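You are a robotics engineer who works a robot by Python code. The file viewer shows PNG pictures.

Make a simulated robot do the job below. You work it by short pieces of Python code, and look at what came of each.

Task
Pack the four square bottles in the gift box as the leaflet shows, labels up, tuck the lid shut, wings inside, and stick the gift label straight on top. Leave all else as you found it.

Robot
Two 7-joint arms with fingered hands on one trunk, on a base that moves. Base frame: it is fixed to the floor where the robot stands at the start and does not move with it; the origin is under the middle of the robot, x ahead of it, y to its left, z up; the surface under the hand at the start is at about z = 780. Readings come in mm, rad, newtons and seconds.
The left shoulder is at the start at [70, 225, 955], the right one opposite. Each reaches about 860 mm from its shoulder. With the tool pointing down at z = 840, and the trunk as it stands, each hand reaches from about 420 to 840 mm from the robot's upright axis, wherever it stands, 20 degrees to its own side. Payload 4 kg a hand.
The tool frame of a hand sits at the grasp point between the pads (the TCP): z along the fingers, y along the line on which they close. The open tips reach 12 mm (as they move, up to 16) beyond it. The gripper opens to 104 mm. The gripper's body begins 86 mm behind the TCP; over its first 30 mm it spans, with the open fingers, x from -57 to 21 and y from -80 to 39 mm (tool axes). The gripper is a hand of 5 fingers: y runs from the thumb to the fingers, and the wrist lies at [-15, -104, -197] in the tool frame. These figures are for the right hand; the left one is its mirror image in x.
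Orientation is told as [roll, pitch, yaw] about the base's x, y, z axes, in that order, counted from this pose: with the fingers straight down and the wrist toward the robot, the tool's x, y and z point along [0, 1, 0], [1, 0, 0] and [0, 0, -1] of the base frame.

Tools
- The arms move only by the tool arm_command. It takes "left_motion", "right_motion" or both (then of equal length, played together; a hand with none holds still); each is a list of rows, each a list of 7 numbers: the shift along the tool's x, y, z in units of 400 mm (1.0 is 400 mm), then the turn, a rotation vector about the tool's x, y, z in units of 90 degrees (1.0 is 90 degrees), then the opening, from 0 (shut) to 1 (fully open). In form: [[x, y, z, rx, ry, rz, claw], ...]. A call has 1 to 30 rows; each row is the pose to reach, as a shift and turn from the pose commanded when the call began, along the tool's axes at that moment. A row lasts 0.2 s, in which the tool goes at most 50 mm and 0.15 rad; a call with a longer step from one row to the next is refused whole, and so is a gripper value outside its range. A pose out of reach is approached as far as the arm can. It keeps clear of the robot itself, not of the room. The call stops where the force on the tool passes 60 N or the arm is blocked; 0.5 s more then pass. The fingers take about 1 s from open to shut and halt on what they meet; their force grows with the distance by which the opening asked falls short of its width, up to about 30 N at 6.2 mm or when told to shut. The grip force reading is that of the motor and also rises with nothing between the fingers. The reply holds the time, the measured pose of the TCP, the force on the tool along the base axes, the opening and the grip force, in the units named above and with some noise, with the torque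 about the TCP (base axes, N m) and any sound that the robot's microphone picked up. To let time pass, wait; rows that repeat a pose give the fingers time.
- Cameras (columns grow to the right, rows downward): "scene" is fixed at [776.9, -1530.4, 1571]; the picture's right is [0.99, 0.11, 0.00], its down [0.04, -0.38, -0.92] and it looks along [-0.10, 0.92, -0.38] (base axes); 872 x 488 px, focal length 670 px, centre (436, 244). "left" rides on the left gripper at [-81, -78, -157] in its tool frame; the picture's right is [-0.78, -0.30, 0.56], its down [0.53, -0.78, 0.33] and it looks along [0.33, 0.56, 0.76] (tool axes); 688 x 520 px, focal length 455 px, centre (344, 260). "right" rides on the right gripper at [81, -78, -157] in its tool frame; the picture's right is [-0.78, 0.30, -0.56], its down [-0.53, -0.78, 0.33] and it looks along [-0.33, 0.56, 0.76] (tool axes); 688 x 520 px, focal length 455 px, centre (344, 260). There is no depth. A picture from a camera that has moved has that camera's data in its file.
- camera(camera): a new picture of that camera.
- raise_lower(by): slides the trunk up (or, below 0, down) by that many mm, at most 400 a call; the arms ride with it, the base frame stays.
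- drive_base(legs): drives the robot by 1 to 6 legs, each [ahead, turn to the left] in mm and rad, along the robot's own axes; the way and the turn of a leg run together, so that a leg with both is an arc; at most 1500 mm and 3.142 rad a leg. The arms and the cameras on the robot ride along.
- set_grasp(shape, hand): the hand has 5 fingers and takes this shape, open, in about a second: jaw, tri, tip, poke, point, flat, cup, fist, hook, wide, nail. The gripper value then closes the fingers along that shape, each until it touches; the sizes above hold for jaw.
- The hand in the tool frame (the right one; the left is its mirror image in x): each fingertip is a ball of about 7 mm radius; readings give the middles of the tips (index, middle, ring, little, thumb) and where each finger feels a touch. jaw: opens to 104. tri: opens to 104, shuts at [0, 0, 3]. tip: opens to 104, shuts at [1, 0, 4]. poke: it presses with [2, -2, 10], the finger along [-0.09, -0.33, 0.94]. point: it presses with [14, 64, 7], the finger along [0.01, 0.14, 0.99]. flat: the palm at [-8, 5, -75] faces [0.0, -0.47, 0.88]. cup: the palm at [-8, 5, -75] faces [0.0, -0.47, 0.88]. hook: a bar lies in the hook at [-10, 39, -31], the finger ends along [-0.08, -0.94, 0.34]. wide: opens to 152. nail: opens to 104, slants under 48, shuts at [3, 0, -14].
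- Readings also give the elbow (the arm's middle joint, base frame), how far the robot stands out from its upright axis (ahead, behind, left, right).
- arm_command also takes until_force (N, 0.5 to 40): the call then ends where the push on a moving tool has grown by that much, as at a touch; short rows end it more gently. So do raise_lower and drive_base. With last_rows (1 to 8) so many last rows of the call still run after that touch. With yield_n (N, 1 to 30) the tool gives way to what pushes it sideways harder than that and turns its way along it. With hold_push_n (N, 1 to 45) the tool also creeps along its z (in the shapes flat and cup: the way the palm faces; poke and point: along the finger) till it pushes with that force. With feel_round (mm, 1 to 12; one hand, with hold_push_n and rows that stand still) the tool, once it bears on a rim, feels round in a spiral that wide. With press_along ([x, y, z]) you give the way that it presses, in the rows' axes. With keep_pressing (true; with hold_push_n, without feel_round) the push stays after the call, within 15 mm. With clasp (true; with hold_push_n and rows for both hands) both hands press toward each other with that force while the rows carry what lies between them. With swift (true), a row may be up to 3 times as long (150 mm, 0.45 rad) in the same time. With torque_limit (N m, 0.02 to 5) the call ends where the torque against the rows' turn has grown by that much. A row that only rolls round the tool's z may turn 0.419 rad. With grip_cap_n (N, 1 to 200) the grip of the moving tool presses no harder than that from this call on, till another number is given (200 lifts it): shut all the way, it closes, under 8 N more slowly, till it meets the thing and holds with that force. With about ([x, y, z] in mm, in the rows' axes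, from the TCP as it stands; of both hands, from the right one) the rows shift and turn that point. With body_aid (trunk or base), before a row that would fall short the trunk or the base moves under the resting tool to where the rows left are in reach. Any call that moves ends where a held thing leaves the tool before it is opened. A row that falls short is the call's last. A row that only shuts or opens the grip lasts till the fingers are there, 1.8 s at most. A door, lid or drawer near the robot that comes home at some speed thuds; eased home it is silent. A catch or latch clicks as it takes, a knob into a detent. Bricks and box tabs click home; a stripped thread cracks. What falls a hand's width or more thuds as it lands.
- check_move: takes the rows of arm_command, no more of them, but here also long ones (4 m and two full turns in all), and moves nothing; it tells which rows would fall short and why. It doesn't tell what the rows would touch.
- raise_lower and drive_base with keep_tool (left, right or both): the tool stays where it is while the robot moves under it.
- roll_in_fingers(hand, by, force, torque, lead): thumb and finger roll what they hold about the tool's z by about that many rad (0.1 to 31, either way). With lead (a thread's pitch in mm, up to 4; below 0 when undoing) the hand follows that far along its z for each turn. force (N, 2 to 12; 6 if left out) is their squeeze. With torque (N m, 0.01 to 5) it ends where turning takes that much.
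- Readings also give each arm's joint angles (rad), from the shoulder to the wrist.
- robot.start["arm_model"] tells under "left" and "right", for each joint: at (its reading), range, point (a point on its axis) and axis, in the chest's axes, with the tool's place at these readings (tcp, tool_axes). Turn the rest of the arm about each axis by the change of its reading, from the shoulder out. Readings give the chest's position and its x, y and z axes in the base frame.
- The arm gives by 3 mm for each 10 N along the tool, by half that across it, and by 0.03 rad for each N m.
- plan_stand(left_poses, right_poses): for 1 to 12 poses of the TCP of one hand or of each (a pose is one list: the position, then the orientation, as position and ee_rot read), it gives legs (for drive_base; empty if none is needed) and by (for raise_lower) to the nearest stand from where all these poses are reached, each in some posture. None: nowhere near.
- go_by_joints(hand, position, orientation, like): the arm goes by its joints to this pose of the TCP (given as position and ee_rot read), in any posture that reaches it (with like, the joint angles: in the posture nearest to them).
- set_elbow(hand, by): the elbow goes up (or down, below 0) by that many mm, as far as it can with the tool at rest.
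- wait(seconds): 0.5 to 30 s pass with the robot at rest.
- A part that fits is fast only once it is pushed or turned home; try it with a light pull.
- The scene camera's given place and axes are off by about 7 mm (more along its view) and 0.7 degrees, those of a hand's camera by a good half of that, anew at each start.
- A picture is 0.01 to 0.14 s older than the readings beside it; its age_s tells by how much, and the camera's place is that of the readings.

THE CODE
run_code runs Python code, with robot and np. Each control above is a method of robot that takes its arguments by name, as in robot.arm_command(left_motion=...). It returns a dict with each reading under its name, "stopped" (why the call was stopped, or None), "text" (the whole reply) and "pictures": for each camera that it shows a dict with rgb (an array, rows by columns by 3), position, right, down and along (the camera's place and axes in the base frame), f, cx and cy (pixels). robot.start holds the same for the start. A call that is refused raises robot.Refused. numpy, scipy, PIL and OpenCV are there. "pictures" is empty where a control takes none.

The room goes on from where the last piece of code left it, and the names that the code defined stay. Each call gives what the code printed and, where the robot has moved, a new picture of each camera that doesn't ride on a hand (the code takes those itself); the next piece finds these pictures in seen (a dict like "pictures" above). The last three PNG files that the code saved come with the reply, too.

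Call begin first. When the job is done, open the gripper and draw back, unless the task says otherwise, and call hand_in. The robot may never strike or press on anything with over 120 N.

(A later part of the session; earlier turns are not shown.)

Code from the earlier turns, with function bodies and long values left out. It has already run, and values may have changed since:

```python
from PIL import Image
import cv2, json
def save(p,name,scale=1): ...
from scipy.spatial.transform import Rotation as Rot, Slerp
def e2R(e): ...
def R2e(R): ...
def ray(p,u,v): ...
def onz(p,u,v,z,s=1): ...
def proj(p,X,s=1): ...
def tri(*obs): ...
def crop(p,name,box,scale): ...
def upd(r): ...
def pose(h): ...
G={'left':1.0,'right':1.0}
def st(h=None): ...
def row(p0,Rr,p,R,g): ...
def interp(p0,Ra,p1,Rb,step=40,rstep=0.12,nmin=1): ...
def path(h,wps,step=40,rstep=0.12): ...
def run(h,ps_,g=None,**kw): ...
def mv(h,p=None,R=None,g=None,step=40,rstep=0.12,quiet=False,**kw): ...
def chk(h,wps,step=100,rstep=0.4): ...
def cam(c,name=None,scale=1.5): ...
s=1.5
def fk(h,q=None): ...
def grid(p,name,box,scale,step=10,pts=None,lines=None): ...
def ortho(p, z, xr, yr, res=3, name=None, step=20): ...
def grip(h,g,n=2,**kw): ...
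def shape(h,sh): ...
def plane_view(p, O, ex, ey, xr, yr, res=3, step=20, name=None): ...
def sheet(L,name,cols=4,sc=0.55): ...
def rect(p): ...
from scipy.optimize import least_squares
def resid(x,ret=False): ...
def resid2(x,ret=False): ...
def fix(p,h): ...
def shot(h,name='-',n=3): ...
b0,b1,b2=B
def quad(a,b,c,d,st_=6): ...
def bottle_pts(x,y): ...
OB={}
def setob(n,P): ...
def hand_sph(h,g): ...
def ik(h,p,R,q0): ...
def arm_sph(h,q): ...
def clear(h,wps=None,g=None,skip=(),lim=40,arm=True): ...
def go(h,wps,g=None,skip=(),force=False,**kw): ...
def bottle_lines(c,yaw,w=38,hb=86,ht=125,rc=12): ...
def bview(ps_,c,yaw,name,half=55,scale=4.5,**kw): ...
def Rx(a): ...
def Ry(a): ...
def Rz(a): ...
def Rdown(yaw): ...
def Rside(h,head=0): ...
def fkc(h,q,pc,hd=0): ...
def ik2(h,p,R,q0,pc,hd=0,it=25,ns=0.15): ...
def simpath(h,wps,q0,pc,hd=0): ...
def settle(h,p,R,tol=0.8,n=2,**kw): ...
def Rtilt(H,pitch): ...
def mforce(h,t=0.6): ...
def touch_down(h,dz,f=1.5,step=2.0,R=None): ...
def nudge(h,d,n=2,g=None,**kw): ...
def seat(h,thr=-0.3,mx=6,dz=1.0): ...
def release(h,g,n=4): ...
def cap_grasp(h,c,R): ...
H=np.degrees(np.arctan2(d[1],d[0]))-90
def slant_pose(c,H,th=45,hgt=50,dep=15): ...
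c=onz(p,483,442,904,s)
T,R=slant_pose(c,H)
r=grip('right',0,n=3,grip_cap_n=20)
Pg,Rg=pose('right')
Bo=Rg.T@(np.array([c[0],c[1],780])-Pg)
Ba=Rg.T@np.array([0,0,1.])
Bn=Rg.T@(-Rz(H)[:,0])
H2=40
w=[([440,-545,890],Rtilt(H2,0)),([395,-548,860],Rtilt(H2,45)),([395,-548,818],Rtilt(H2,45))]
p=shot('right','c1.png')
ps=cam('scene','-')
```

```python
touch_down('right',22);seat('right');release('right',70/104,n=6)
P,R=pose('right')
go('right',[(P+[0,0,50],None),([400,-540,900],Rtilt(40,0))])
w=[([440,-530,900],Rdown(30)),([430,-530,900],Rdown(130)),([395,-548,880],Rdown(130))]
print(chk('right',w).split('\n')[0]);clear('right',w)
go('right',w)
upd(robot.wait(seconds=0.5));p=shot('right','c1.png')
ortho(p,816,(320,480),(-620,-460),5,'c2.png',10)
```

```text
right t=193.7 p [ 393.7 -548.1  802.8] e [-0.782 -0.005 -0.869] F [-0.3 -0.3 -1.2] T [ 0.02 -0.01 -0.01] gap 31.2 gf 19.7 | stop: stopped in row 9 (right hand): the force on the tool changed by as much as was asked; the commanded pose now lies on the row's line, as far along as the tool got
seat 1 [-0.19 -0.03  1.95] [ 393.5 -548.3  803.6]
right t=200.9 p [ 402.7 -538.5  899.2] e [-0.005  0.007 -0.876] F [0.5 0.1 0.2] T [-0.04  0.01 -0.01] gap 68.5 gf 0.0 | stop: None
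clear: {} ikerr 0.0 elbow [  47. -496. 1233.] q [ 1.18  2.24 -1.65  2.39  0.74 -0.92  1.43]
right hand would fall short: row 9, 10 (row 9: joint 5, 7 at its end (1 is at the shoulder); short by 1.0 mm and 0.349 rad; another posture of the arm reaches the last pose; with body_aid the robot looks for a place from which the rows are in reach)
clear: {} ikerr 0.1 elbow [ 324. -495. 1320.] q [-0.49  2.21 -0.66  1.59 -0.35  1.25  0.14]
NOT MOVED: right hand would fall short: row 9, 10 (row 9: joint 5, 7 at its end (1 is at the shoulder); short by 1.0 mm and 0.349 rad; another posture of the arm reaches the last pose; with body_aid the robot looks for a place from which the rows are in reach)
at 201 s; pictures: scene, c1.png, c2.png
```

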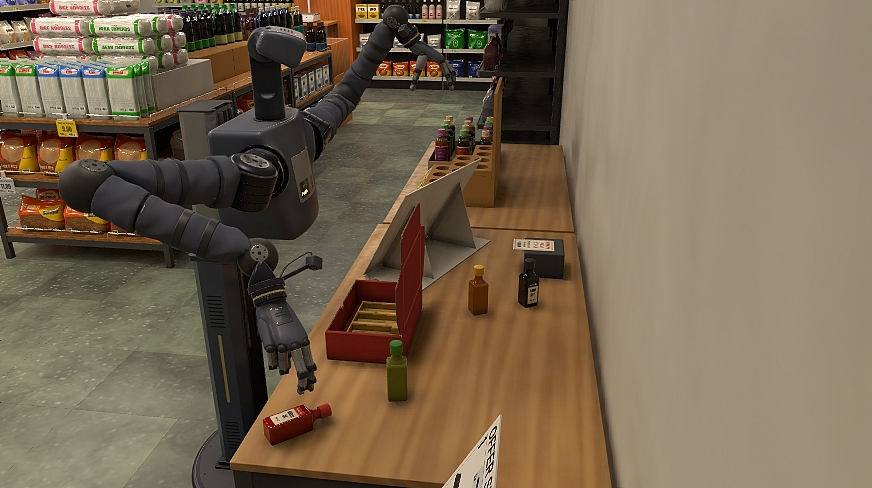

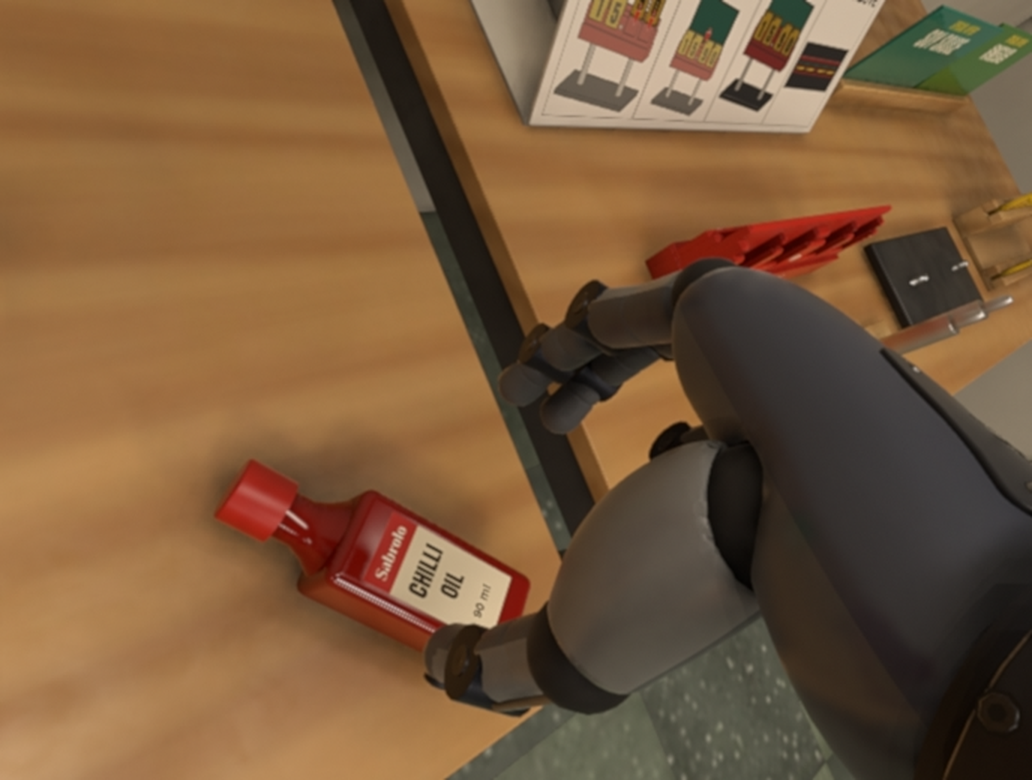

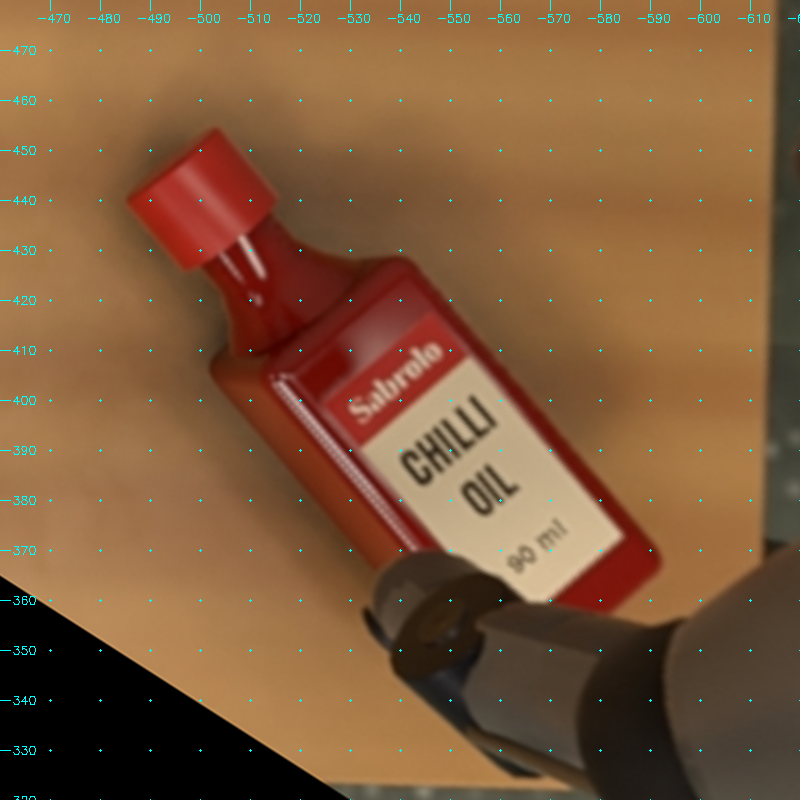

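```python
p_lay=p
w=[([500,-540,970],Rdown(-20)),([500,-540,970],Rdown(60)),([470,-530,950],Rdown(130)),([395,-548,880],Rdown(130))]
print(chk('right',w,rstep=0.2).split('\n')[0]);clear('right',w)
go('right',w)
upd(robot.wait(seconds=0.5));p=shot('right','c1.png')
ortho(p,816,(320,480),(-620,-460),5,'c2.png',10)
```

```text
every row is in reach
clear: {} ikerr 0.0 elbow [ 185. -552. 1171.] q [ 1.3   1.75 -1.61  1.6   2.03 -1.76 -2.45]
right t=208.6 p [ 393.4 -547.6  878.4] e [-0.003  0.002  2.264] F [ 0.5  0.7 -1. ] T [ 0.02 -0.02  0.03] gap 68.5 gf 0.2 | stop: None
clear: {} ikerr 0.0 elbow [ 183. -553. 1174.] q [ 1.16  1.76 -1.49  1.61  2.05 -1.74 -2.45]
at 209 s; pictures: scene, c1.png, c2.png
```

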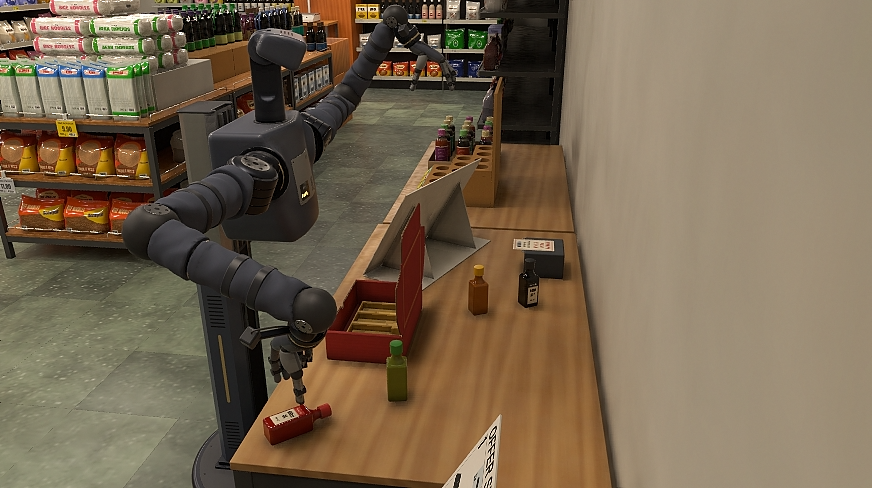

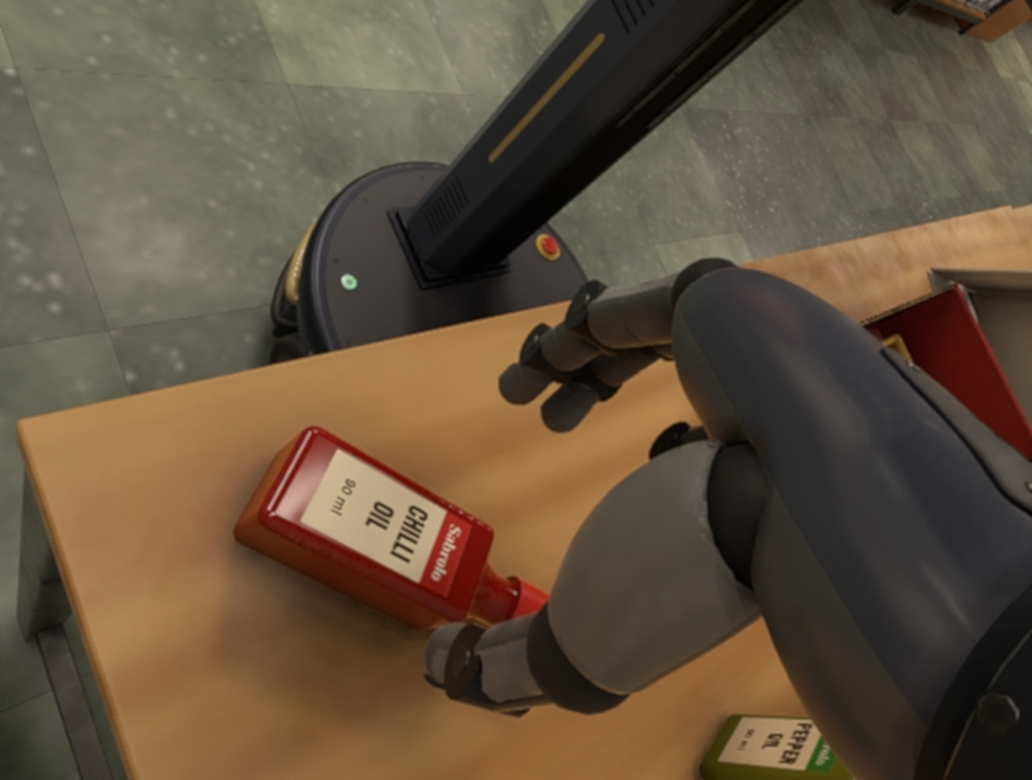

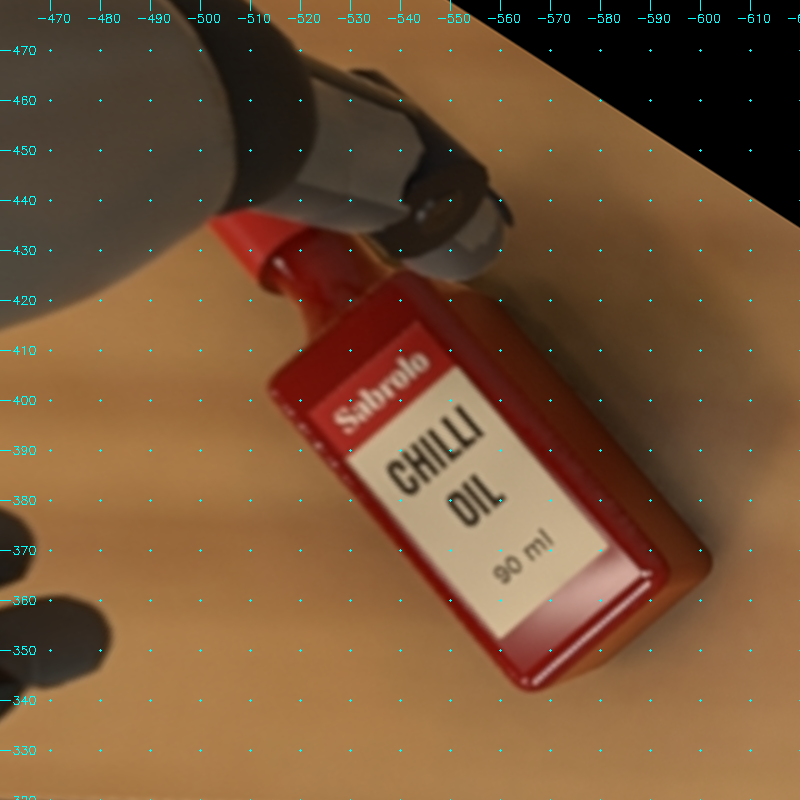

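```python
def label_pose(p,z,c,H,rad=70,res=5,name=None):
    xr=(c[0]-rad,c[0]+rad);yr=(c[1]-rad,c[1]+rad)
    im=ortho(p,z,xr,yr,res,None,step=10000)
    hsv=cv2.cvtColor(im,cv2.COLOR_RGB2HSV).astype(float);b=im[...,2].astype(float)
    ok=(hsv[...,1]<110)&(hsv[...,0]>10)&(hsv[...,0]<35)
    mx=np.percentile(b[ok],97);m=(ok&(b>mx*0.68)).astype(np.uint8)
    m=cv2.morphologyEx(m,cv2.MORPH_OPEN,np.ones((3,3)))
    cs,_=cv2.findContours(m,cv2.RETR_EXTERNAL,cv2.CHAIN_APPROX_NONE);cs=sorted(cs,key=cv2.contourArea)[::-1]
    cs=[k_ for k_ in cs if cv2.contourArea(k_)>600*res*res] or cs[:1]
    k_=min(cs,key=lambda k_:np.linalg.norm(k_[:,0].mean(0)-rad*res))
    rc=cv2.minAreaRect(k_);bx=cv2.boxPoints(rc);W_=np.c_[xr[1]-bx[:,1]/res,yr[1]-bx[:,0]/res]
    e1=W_[1]-W_[0];e2=W_[2]-W_[1]
    if np.linalg.norm(e1)<np.linalg.norm(e2): e1,e2=e2,e1
    a=np.degrees(np.arctan2(e1[1],e1[0]));a=(a-H+90)%180-90+H
    if name:
        cv2.polylines(im,[bx.round().astype(np.int32)],True,(0,255,255),1);Image.fromarray(im).save(name)
    return W_.mean(0),a,(np.linalg.norm(e1),np.linalg.norm(e2))
lc,la,sz=label_pose(p,818,(385,-550),40,name='c1.png');print(lc,la,sz)
ax=Rz(la)[:2,0]
capA=onz(p_lay,250,460,798.3,s);capB=onz(p_lay,215,513,798.3,s);print(capA,capB,((capA+capB)[:2]/2-[382,-557.5])@ax)
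T=np.r_[lc+ax*13.5,812];R=Rdown(90+la)
go('right',[(T+[0,0,30],R)],g=60/104)
r=mv('right',T,R,step=5,until_force=3);settle('right',T,R,n=2);st('right')
r=grip('right',0,n=3,grip_cap_n=20);st('right');print(r['right_fingertips'],r.get('right_touch'))
p=shot('right','c2.png')
```

```text
[ 379.311 -556.529] 40.732117 (np.float32(47.040573), np.float32(28.774132))
[ 457.156 -508.565  798.3  ] [ 442.789 -490.314  798.3  ] 89.39326551003454
right t=209.8 p [ 389.1 -546.1  842.1] e [0.    0.001 2.284] F [-0.6  0.7  0.9] T [ 0.01 -0.04 -0.03] gap 52.2 gf 0.0 | stop: None
clear: {} ikerr 0.0 elbow [ 195. -553. 1170.] q [ 1.11  1.73 -1.56  1.59  2.04 -1.65 -2.51]
right t=211.7 p [ 388.  -550.   813.4] e [-0.002  0.001  2.284] F [-0.5 -0.2  0.1] T [-0.03  0.04 -0.01] gap 59.1 gf 0.1 | stop: None
right t=212.8 p [ 390.9 -548.5  810.3] e [-0.002  0.     2.275] F [-0.5  0.3  0.1] T [-0.05  0.01 -0.02] gap 59.1 gf 0.1 | stop: None
right t=214.9 p [ 390.6 -548.6  810.3] e [ 0.    -0.002  2.277] F [0.7 0.  0.2] T [0.04 0.06 0.06] gap 32.6 gf 19.6 | stop: None
[[7.9, 23.9, 3.7], [-9.4, 24.9, 4.4], [-25.0, -7.0, -62.5], [-36.2, -6.7, -67.8], [0.0, -25.3, 2.7]] [[8.1, 19.8, 3.7], [-8.9, 19.5, 3.8], None, None, [0.1, -19.9, 3.5]]
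at 215 s; pictures: scene, c1.png, c2.png
```

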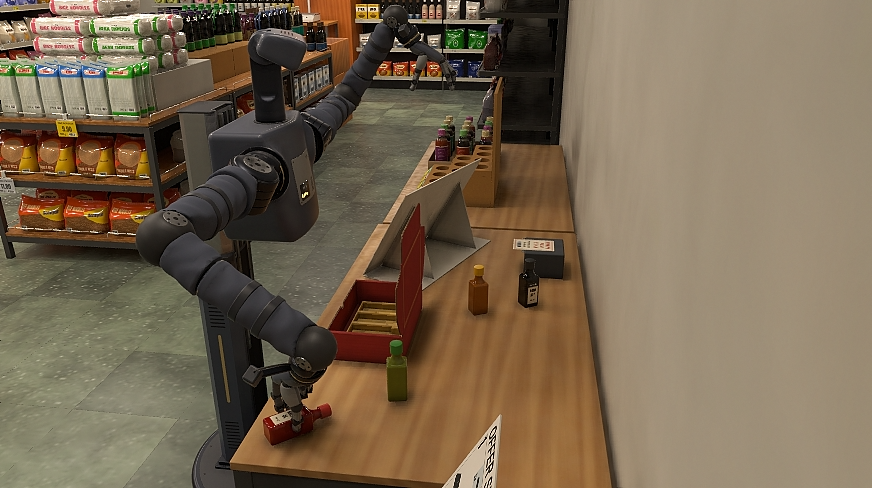

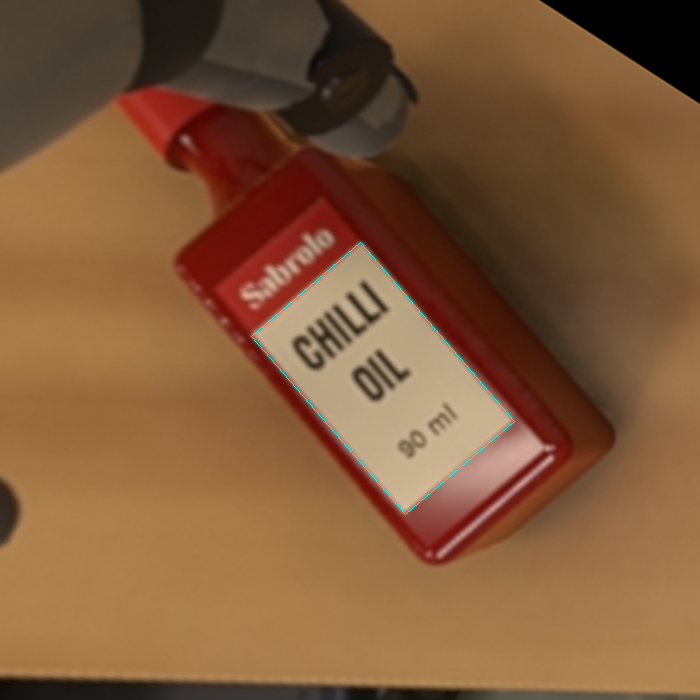

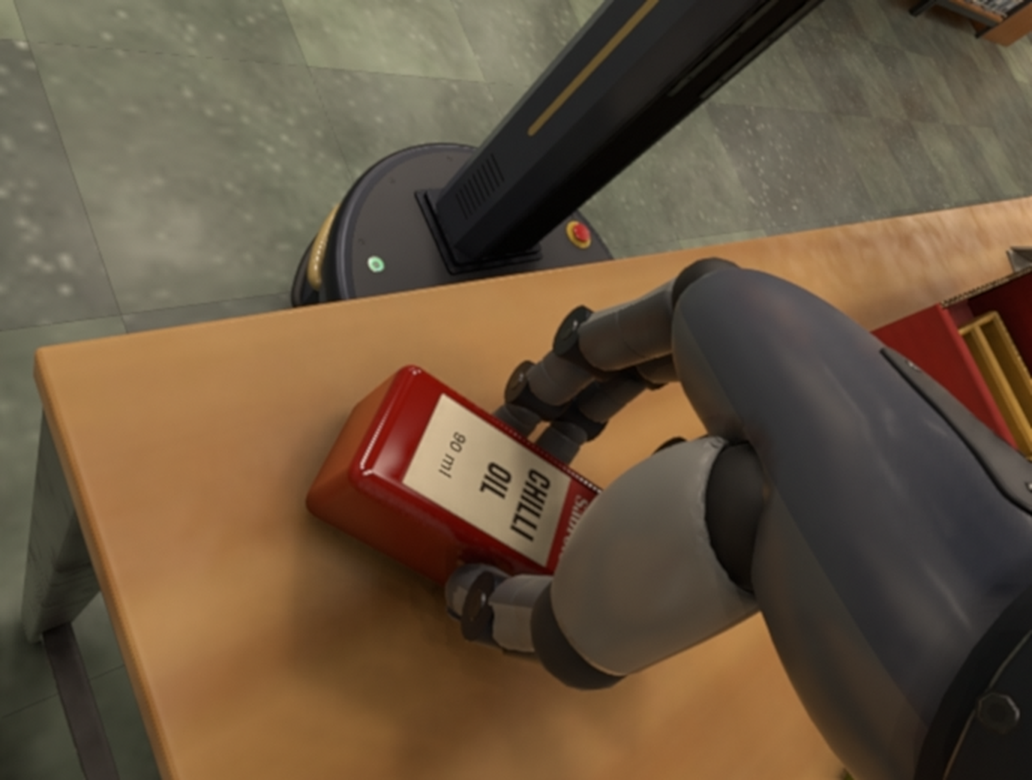

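```python
LW,LL=28.9,47.2
def cam_tool(h,p):
    # tool pose that belongs to a picture
    P,M=p['raw'];sg=1 if h=='right' else -1
    return P,M
def label_quad(p,X0,R0_,res=6):
    # X0 label centre guess, R0_ columns: axis, side, normal; returns the image corners
    im=plane_view(p,X0,R0_[:,0],R0_[:,1],(-36,36),(-26,26),res,step=10000)
    b=cv2.GaussianBlur(im[...,2].astype(np.float32)+0*im[...,1],(0,0),1.5)
    sat=cv2.cvtColor(im,cv2.COLOR_RGB2HSV)[...,1]
    mx=np.percentile(b[int(14*res):int(38*res),int(16*res):int(56*res)],85)
    m=((b>mx*0.66)&(sat<125)).astype(np.uint8);m=cv2.morphologyEx(m,cv2.MORPH_OPEN,np.ones((5,5)))
    cs,_=cv2.findContours(m,cv2.RETR_EXTERNAL,cv2.CHAIN_APPROX_NONE);k_=max(cs,key=cv2.contourArea)[:,0].astype(float)
    bx=cv2.boxPoints(cv2.minAreaRect(k_.astype(np.float32)));cc=bx.mean(0)
    bx=np.array([bx[np.argmax((bx-cc)@np.array(d))] for d in((1,1),(1,-1),(-1,-1),(-1,1))])
    lines=[]
    for i in range(4):
        A,B_=bx[i],bx[(i+1)%4];L=np.linalg.norm(B_-A);t=(B_-A)/L;n=np.array([-t[1],t[0]])
        u=(k_-A)@t;v=(k_-A)@n;sel=k_[(u>0.08*L)&(u<0.92*L)&(np.abs(v)<3*res)]
        vx,vy,x0,y0=cv2.fitLine(sel.astype(np.float32),cv2.DIST_HUBER,0.5,0.01,0.01).ravel();lines.append(np.cross([x0,y0,1],[x0+vx,y0+vy,1]))
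    q=np.array([(lambda v:v[:2]/v[2])(np.cross(lines[i-1],lines[i])) for i in range(4)])
    cv2.polylines(im,[q.round().astype(np.int32)],True,(0,255,255),1)
    return np.array([proj(p,X0+R0_[:,0]*(a/res-36)+R0_[:,1]*(b_/res-26)) for a,b_ in q]),im
def label6(p,X0,R0_,name=None):
    uv,im=label_quad(p,X0,R0_)
    if name: Image.fromarray(im).save(name)
    loc=np.array([[1,1,0],[1,-1,0],[-1,-1,0],[-1,1,0]])*[LL/2,LW/2,0]
    def f(x):
        Rr=R0_@Rot.from_rotvec(x[3:]).as_matrix()
        return np.r_[np.ravel([proj(p,X0+x[:3]+Rr@l) for l in loc]-uv)/0.2,x[:3]/np.array([10,10,1.5]),x[3:]/np.array([0.06,0.06,0.3])]
    so=least_squares(f,np.zeros(6));return X0+so.x[:3],R0_@Rot.from_rotvec(so.x[3:]).as_matrix(),np.abs(so.fun[:8]).max()*0.2
BT=np.array([[-1,0,0],[0,1,0],[0,0,-1.]]).T  # bottle axes in the tool frame
def inhand(p,name=None,x0=13.5,z0=-6):
    P,R=pose('right');X,Q,e=label6(p,P+R@[x0,0,z0],R@BT,name)
    print('in hand: label centre',R.T@(X-P),'rot(deg; roll,pitch,yaw)',np.degrees(Rot.from_matrix((R@BT).T@Q).as_rotvec()),'err %.2f'%e)
    return R.T@(X-P),R.T@Q
upd(robot.wait(seconds=0.5));p=shot('right');inhand(p)
P=pose('right')[0];mv('right',P+[0,0,40],None,step=10)
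upd(robot.wait(seconds=0.5));p=shot('right');Lt,Qt=inhand(p,'c2.png')
w=[([420,-500,920],Rdown(110)),([465,-300,920],Rdown(89)),([468,-110,905],Rdown(88.6))]
clear('right',w);go('right',w,step=30)
upd(robot.wait(seconds=0.5));p=shot('right','c1.png');Lt,Qt=inhand(p)
```

```text
in hand: label centre [67.132  1.956 -9.923] rot(deg; roll,pitch,yaw) [-30.179  82.071  99.863] err 213.49
right t=216.7 p [ 388.9 -547.8  850.6] e [-0.002  0.     2.277] F [-0.3  0.5 -1.6] T [-0.02  0.03  0.  ] gap 31.9 gf 20.5 | stop: None
in hand: label centre [68.025  3.141 -3.02 ] rot(deg; roll,pitch,yaw) [-30.225  92.715 109.94 ] err 566.75
clear: {('hand', 'lid'): (34.9, 'wp', 10, 'sph', 20), ('arm', 'lid'): (34.3, 'wp', 17, 'sph', 23)} ikerr 0.0 elbow [ 381. -509. 1099.] q [ 1.21  1.09 -1.4   2.42  1.52 -0.97 -0.29]
right t=221.4 p [ 468.1 -111.   905.3] e [0.001 0.003 1.549] F [ 1.  -0.4 -2.3] T [-0.01 -0.02 -0.02] gap 31.9 gf 19.7 | stop: None
clear: {('hand', 'lid'): (38.1, 'wp', 0, 'sph', 20), ('arm', 'lid'): (34.8, 'wp', 0, 'sph', 23)} ikerr 0.0 elbow [ 382. -509. 1100.] q [ 1.23  1.1  -1.41  2.42  1.54 -0.97 -0.29]
in hand: label centre [13.425 10.081 14.071] rot(deg; roll,pitch,yaw) [13.594 33.581 12.633] err 2.64
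at 222 s; pictures: scene, c2.png, c1.png
```

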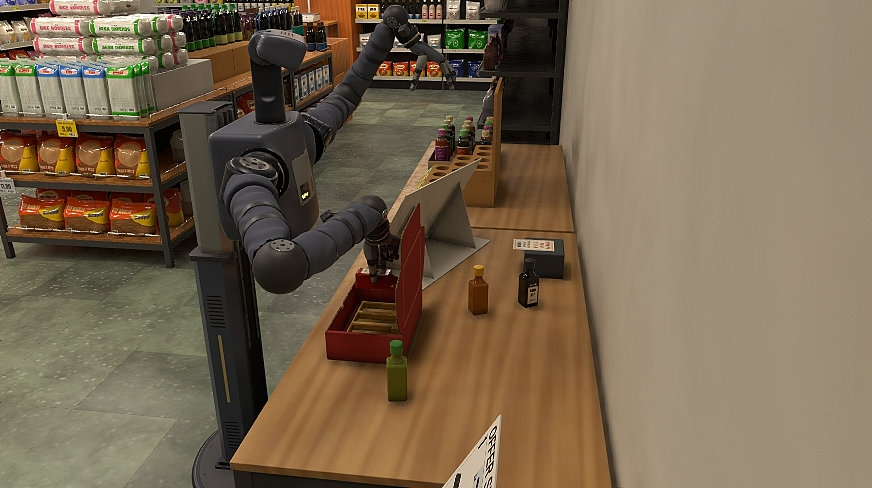

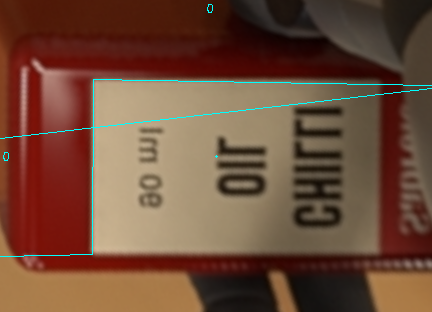

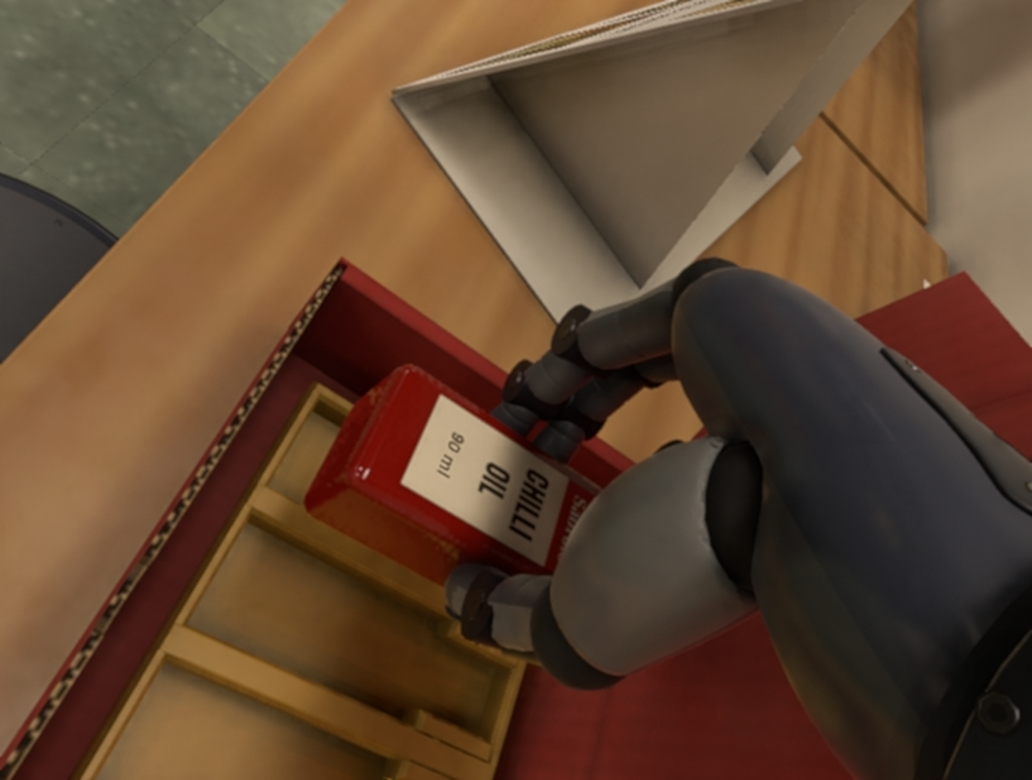

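```python
def refine_quad(p,uv,ch=2):
    g=cv2.GaussianBlur(np.asarray(p['rgb'])[...,ch].astype(np.float32),(0,0),0.7);uv=np.array(uv,float);cc=uv.mean(0);lines=[]
    from scipy.ndimage import map_coordinates
    for it in range(2):
        lines=[]
        for i in range(4):
            A,B_=uv[i],uv[(i+1)%4];t=(B_-A)/np.linalg.norm(B_-A);n=np.array([-t[1],t[0]]);n*=np.sign(n@(A-cc));E=[]
            for f_ in np.linspace(0.08,0.92,25):
                o=np.arange(-3,3.01,0.1);Pp=A+(B_-A)*f_+o[:,None]*n
                v=map_coordinates(g,[Pp[:,1]-0.5,Pp[:,0]-0.5],order=3);d=-np.gradient(v);E.append(Pp[d.argmax()])
            vx,vy,x0,y0=cv2.fitLine(np.array(E,np.float32),cv2.DIST_HUBER,0.3,0.01,0.01).ravel();lines.append(np.cross([x0,y0,1],[x0+vx,y0+vy,1]))
        uv=np.array([(lambda v:v[:2]/v[2])(np.cross(lines[i-1],lines[i])) for i in range(4)])
    return uv
LOC=np.array([[1,1,0],[1,-1,0],[-1,-1,0],[-1,1,0]])*[LL/2,LW/2,0]
def label6(p,X0,R0_,uv0=None,sz=1.5,sr=0.06):
    g=np.array([proj(p,X0+R0_@l) for l in LOC])
    if uv0 is not None:
        uv0=np.array(uv0,float)/1.5;g=np.array([uv0[np.argmin(np.linalg.norm(uv0-uv0.mean(0)-(a-g.mean(0)),axis=1))] for a in g])
    uv=refine_quad(p,g)
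    def f(x):
        Rr=R0_@Rot.from_rotvec(x[3:]).as_matrix()
        return np.r_[np.ravel([proj(p,X0+R0_@x[:3]+Rr@l) for l in LOC]-uv)/0.2,x[:3]/np.array([10,10,sz]),x[3:]/np.array([sr,sr,0.3])]
    so=least_squares(f,np.zeros(6));return X0+R0_@so.x[:3],R0_@Rot.from_rotvec(so.x[3:]).as_matrix(),np.abs(so.fun[:8]).max()*0.2
def inhand(p,uv0=None,L0=(11,0,-8),Q0=None):
    P,R=pose('right');X,Q,e=label6(p,P+R@np.array(L0,float),R@(BT if Q0 is None else Q0),uv0)
    print('in hand: label centre',R.T@(X-P),'rot(deg; roll,pitch,yaw)',np.degrees(Rot.from_matrix((R@BT).T@Q).as_rotvec()),'err %.2f'%e)
    return R.T@(X-P),R.T@Q
Lt,Qt=inhand(p,[(440,393),(400,482),(545,567),(571,477)])
BOX=dict(c=np.array([483.5,-165.5]),yaw=-1.4)
def bx(x,y,z):
    v=Rz(BOX['yaw'])@np.array([x,y,0.]);return np.array([BOX['c'][0]+v[0],BOX['c'][1]+v[1],z])
ZTR=802.;ZRIM=846.
def box_lines():
    L=[]
    def rc(x0,x1,y0,y1,z):
        c_=[bx(x0,y0,z),bx(x1,y0,z),bx(x1,y1,z),bx(x0,y1,z)];return [(c_[i],c_[(i+1)%4]) for i in range(4)]
    L+=rc(-68.5,68.5,-108.5,108.5,ZTR)
    for y in (82.5,27.5,-27.5,-82.5): L+=rc(-65,65,y-22.5,y+22.5,ZTR)
    L+=rc(-89,81,-134.5,134.5,ZRIM)+rc(-86,81,-126.5,126.5,ZRIM)
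    return L
grid(p,'c1.png',(0,140,400,520),2.6,0,lines=box_lines())
grid(b0,'c2.png',(30,80,390,440),2.6,0,lines=box_lines());
```

```text
in hand: label centre [11.868 -0.8   -7.101] rot(deg; roll,pitch,yaw) [-0.977  0.124  0.09 ] err 0.14
at 222 s; pictures: c1.png, c2.png
```

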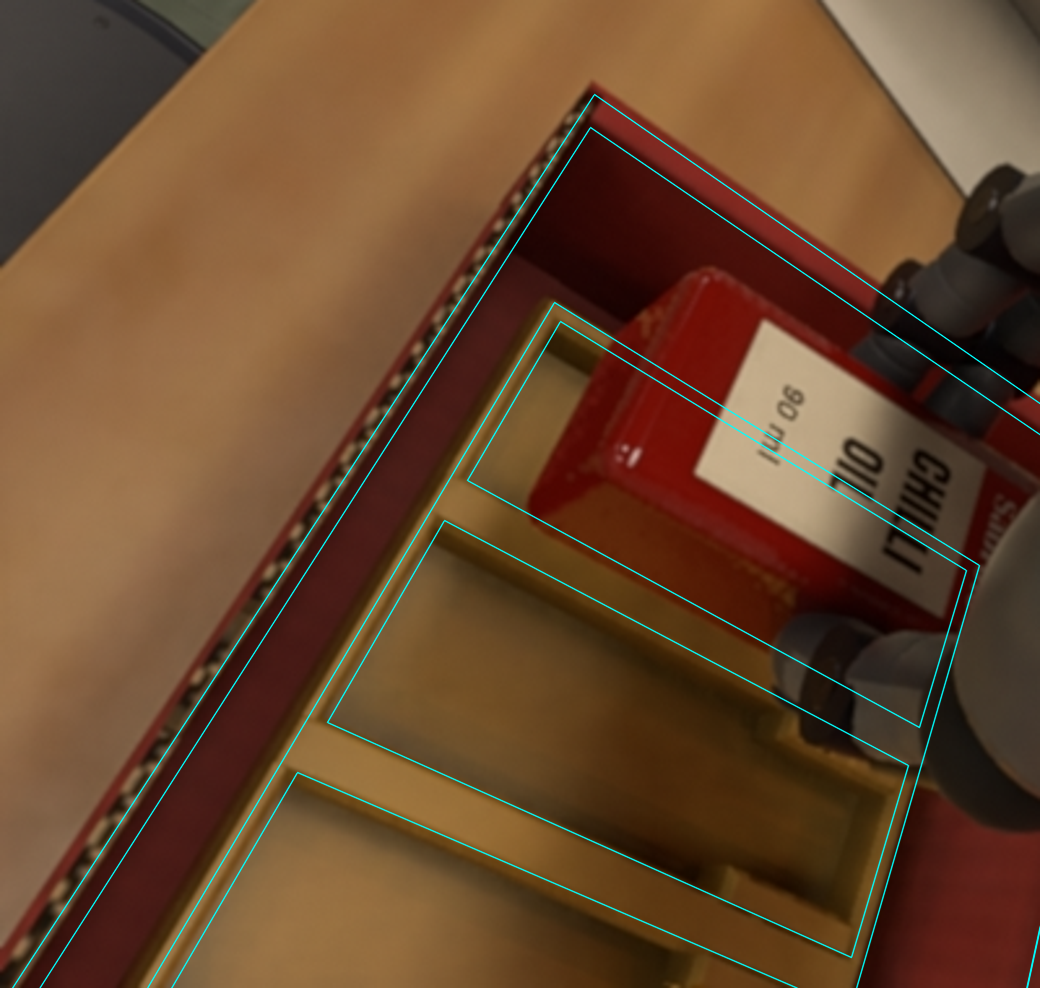

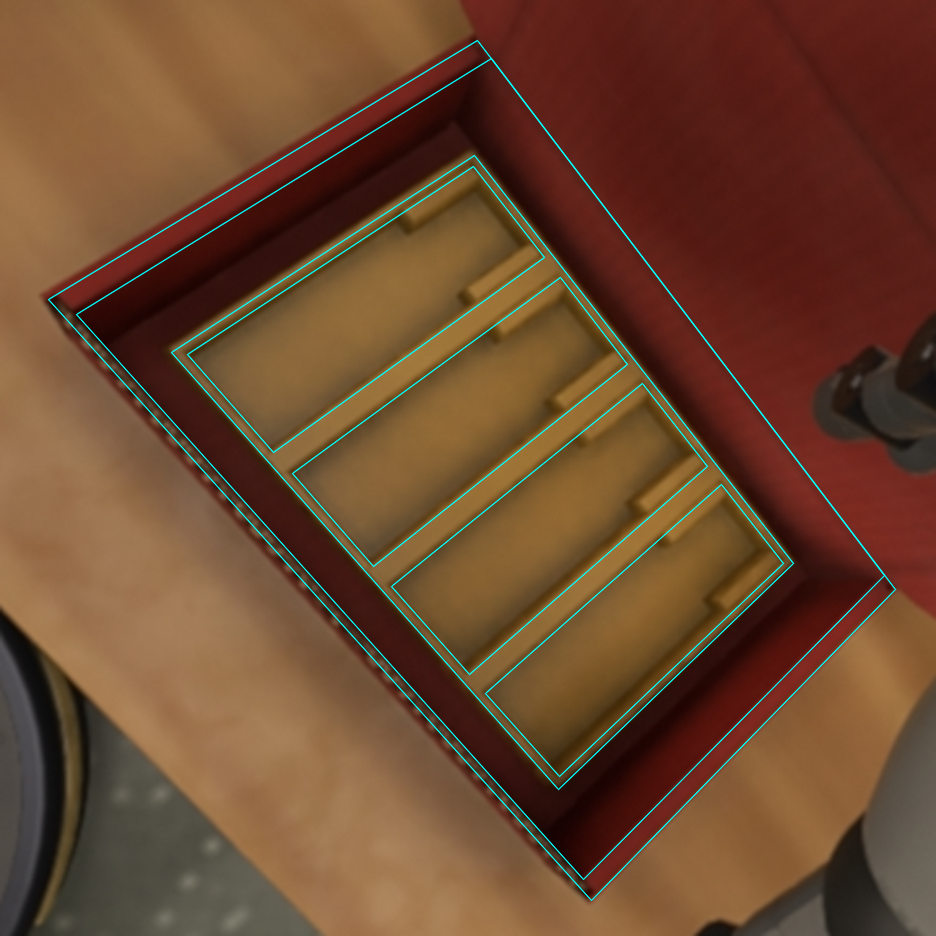

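```python
BOX['c']=np.array([482.5,-165.2])
BW=37.
def place_pose(yk,roll,zc,dx=0,dy=0):
    # tool pose that puts the bottle's mid point (on its axis) at this place in the box
    Qb=Rz(BOX['yaw'])@Rx(roll);R=Qb@Qt.T
    mid=Lt+Qt@np.array([26,0,-BW/2])
    return bx(dx,yk+dy,zc)-R@mid,R
def bottle_now():
    P,R=pose('right');mid=P+R@(Lt+Qt@np.array([26,0,-BW/2]));Qb=Rz(-BOX['yaw'])@R@Qt
    v=Rz(-BOX['yaw'])@(mid-[*BOX['c'],0]);print('bottle mid in box',v.round(1),'rot',Rot.from_matrix(Qb).as_euler('xyz',degrees=True).round(1));return v
def held_lines():
    P,R=pose('right');X=P+R@Lt;Q=R@Qt;L=[]
    cs=[np.array([0,a*BW/2,-BW/2+b*BW/2]) for a,b in((1,1),(1,-1),(-1,-1),(-1,1))]
    for i in range(4):
        A=X+Q@(cs[i]+[-36.5,0,0]);B_=X+Q@(cs[(i+1)%4]+[-36.5,0,0]);u=Q[:,0]*84
        L+=[(A,B_),(A,A+u)]
    return L
T,R=place_pose(82.5,10,830,dy=-2.5)
T0,_=place_pose(82.5,10,808,dy=-2.5);print(T0)
w=[(T+[0,-3,40],R),(T,R)]
clear('right',w+[(T0,R)])
go('right',w,step=10,until_force=2);bottle_now()
upd(robot.wait(seconds=0.5));p=shot('right');bottle_now()
grid(p,'c1.png',(0,140,400,520),2.6,0,lines=box_lines()+held_lines());grid(p,'c2.png',(0,140,400,520),2.6,0);
```

```text
[470.316 -85.977 819.422]
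clear: {('hand', 'lid'): (34.8, 'wp', 1, 'sph', 23), ('arm', 'lid'): (28.7, 'wp', 1, 'sph', 23), ('hand', 'walls'): (8.5, 'wp', 4, 'sph', 5), ('hand', 'table'): (25.3, 'wp', 4, 'sph', 15)} ikerr 0.0 elbow [ 364. -507. 1058.] q [ 0.97  1.09 -1.52  2.28  1.45 -0.62 -0.55]
right t=225.1 p [469.7 -85.9 841.3] e [ 0.    -0.19   1.541] F [ 0.2  0.4 -1.9] T [0.   0.03 0.03] gap 31.3 gf 20.0 | stop: None
clear: {('hand', 'lid'): (36.3, 'wp', 0, 'sph', 23), ('hand', 'walls'): (11.8, 'wp', 0, 'sph', 1), ('arm', 'lid'): (31.3, 'wp', 0, 'sph', 23)} ikerr 0.0 elbow [ 364. -508. 1065.] q [ 1.    1.1  -1.48  2.32  1.46 -0.66 -0.49]
bottle mid in box [ -0.6  80.  829.9] rot [ 9.9  0.1 -0.2]
bottle mid in box [ -0.4  80.  830.2] rot [ 9.9  0.1 -0.2]
at 226 s; pictures: scene, c1.png, c2.png
```

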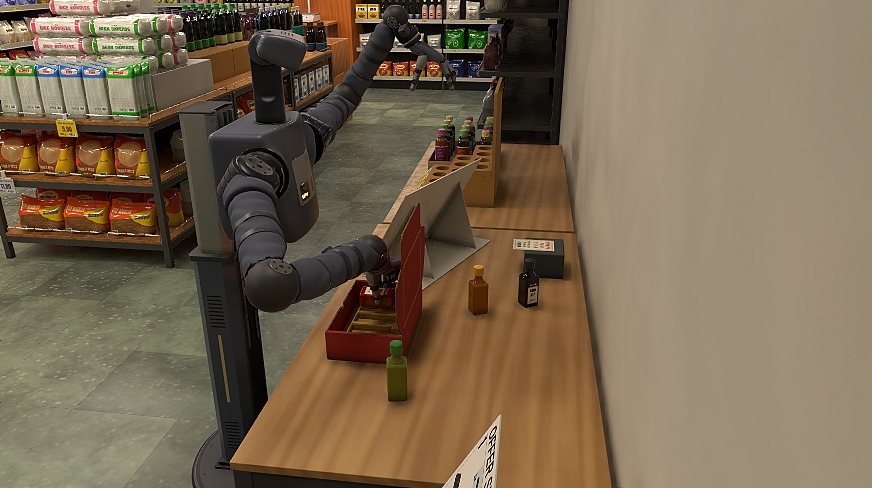

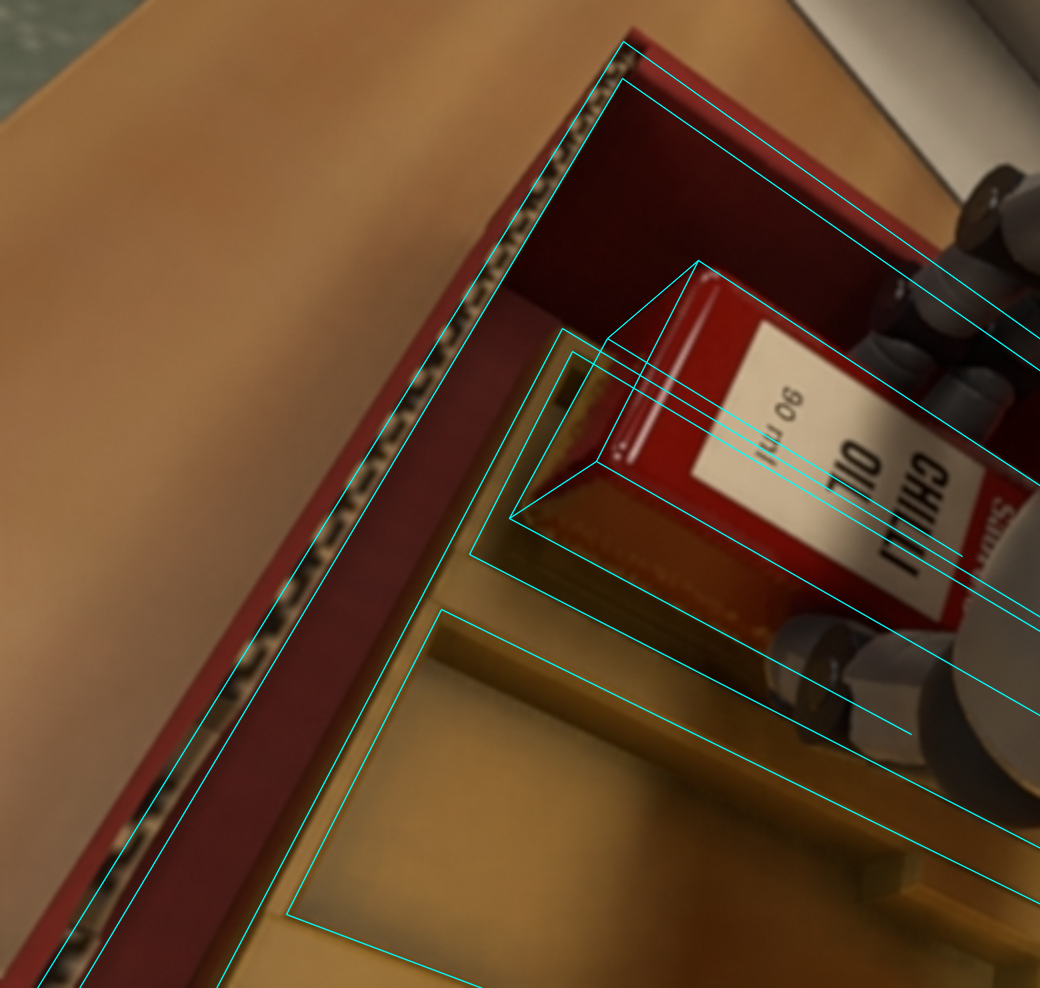

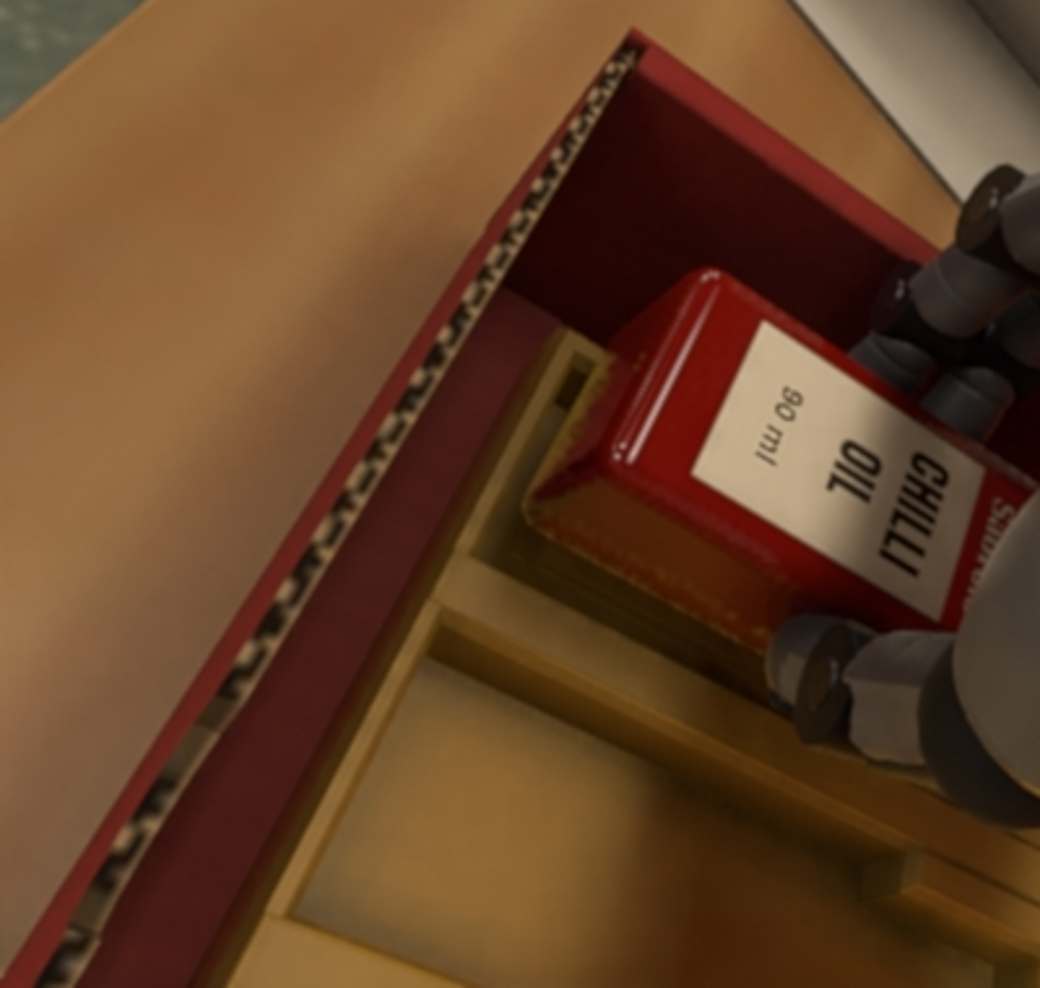

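```python
T1,R=place_pose(82.5,10,802,dx=-0.7,dy=-2.3)
r=mv('right',T1,R,step=2,until_force=1.5);bottle_now();print(mforce('right'))
p=shot('right','c1.png')
```

```text
right t=228.7 p [470.3 -84.9 821. ] e [-0.005 -0.194  1.546] F [ 0.1  0.3 -1.8] T [-0.04 -0.02 -0.01] gap 31.5 gf 19.6 | stop: stopped in row 13 (right hand): the force on the tool changed by as much as was asked; the commanded pose now lies on the row's line, as far along as the tool got
bottle mid in box [ -0.   81.1 809.6] rot [10.1 -0.2  0. ]
[-0.3   0.08 -2.  ]
at 229 s; pictures: scene, c1.png
```

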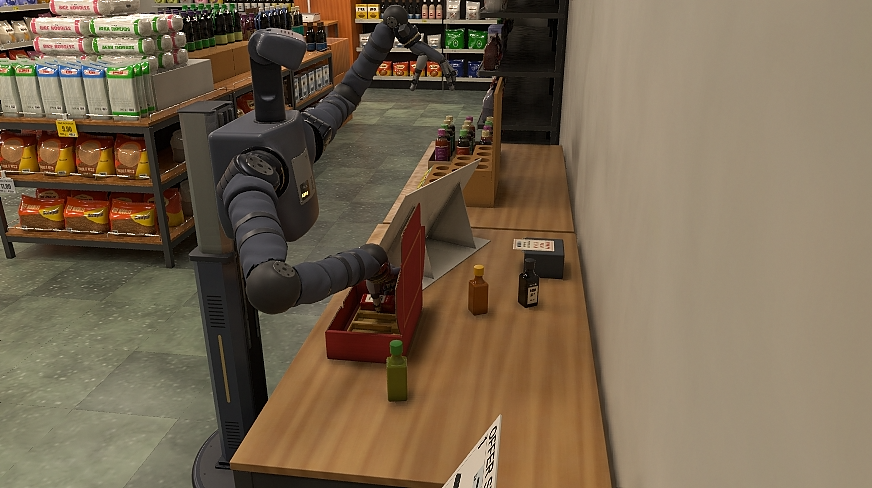

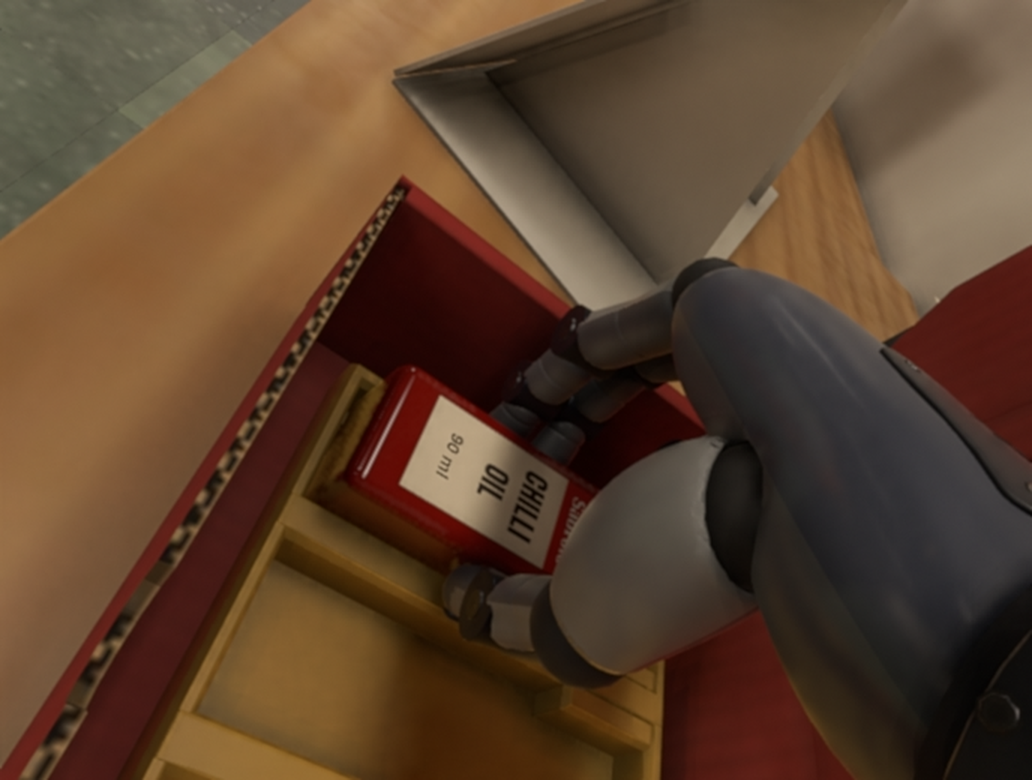

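```python
seat('right');bottle_now()
G['right']=43/104
r=upd(robot.arm_command(right_motion=[[0,0,0,0,0,0,g/104] for g in (34,37,40,43,43)]));st('right');print(r['right_fingertips'])
P,R=pose('right')
r=mv('right',P+[0,-2,25],None,step=5);print(mforce('right'))
go('right',[([460,-160,920],Rdown(89))])
upd(robot.wait(seconds=0.5));p=shot('right','c1.png');ortho(p,825,(385,590),(-315,-20),3.5,'c2.png',10);
```

```text
seat 2 [0.42 0.14 2.39] [469.3 -84.7 820.2]
bottle mid in box [ -1.   81.3 808.8] rot [ 9.9 -0.1  0.2]
right t=233.7 p [469.4 -85.  820.1] e [-0.004 -0.194  1.547] F [ 0.6 -1.4 -1.2] T [ 0.04  0.03 -0.02] gap 45.2 gf 0.1 | stop: None
[[8.2, 28.3, 3.6], [-7.7, 30.0, 3.1], [-25.9, -4.8, -64.8], [-37.3, -6.0, -71.5], [0.9, -31.7, 3.1]]
right t=235.4 p [467.6 -86.2 843.7] e [-0.006 -0.192  1.548] F [-0.3 -0.7  0.5] T [ 0.01  0.03 -0.04] gap 42.2 gf 0.0 | stop: None
[0.24 0.15 0.14]
right t=237.1 p [ 458.9 -162.3  920.7] e [ 0.001 -0.006  1.552] F [-0.2  0.2 -0.8] T [-0.02  0.    0.01] gap 42.2 gf 0.1 | stop: None
clear: {} ikerr 0.0 elbow [ 320. -539. 1124.] q [ 1.2   1.31 -1.34  2.45  1.72 -0.98 -0.52]
at 238 s; pictures: scene, c1.png, c2.png
```

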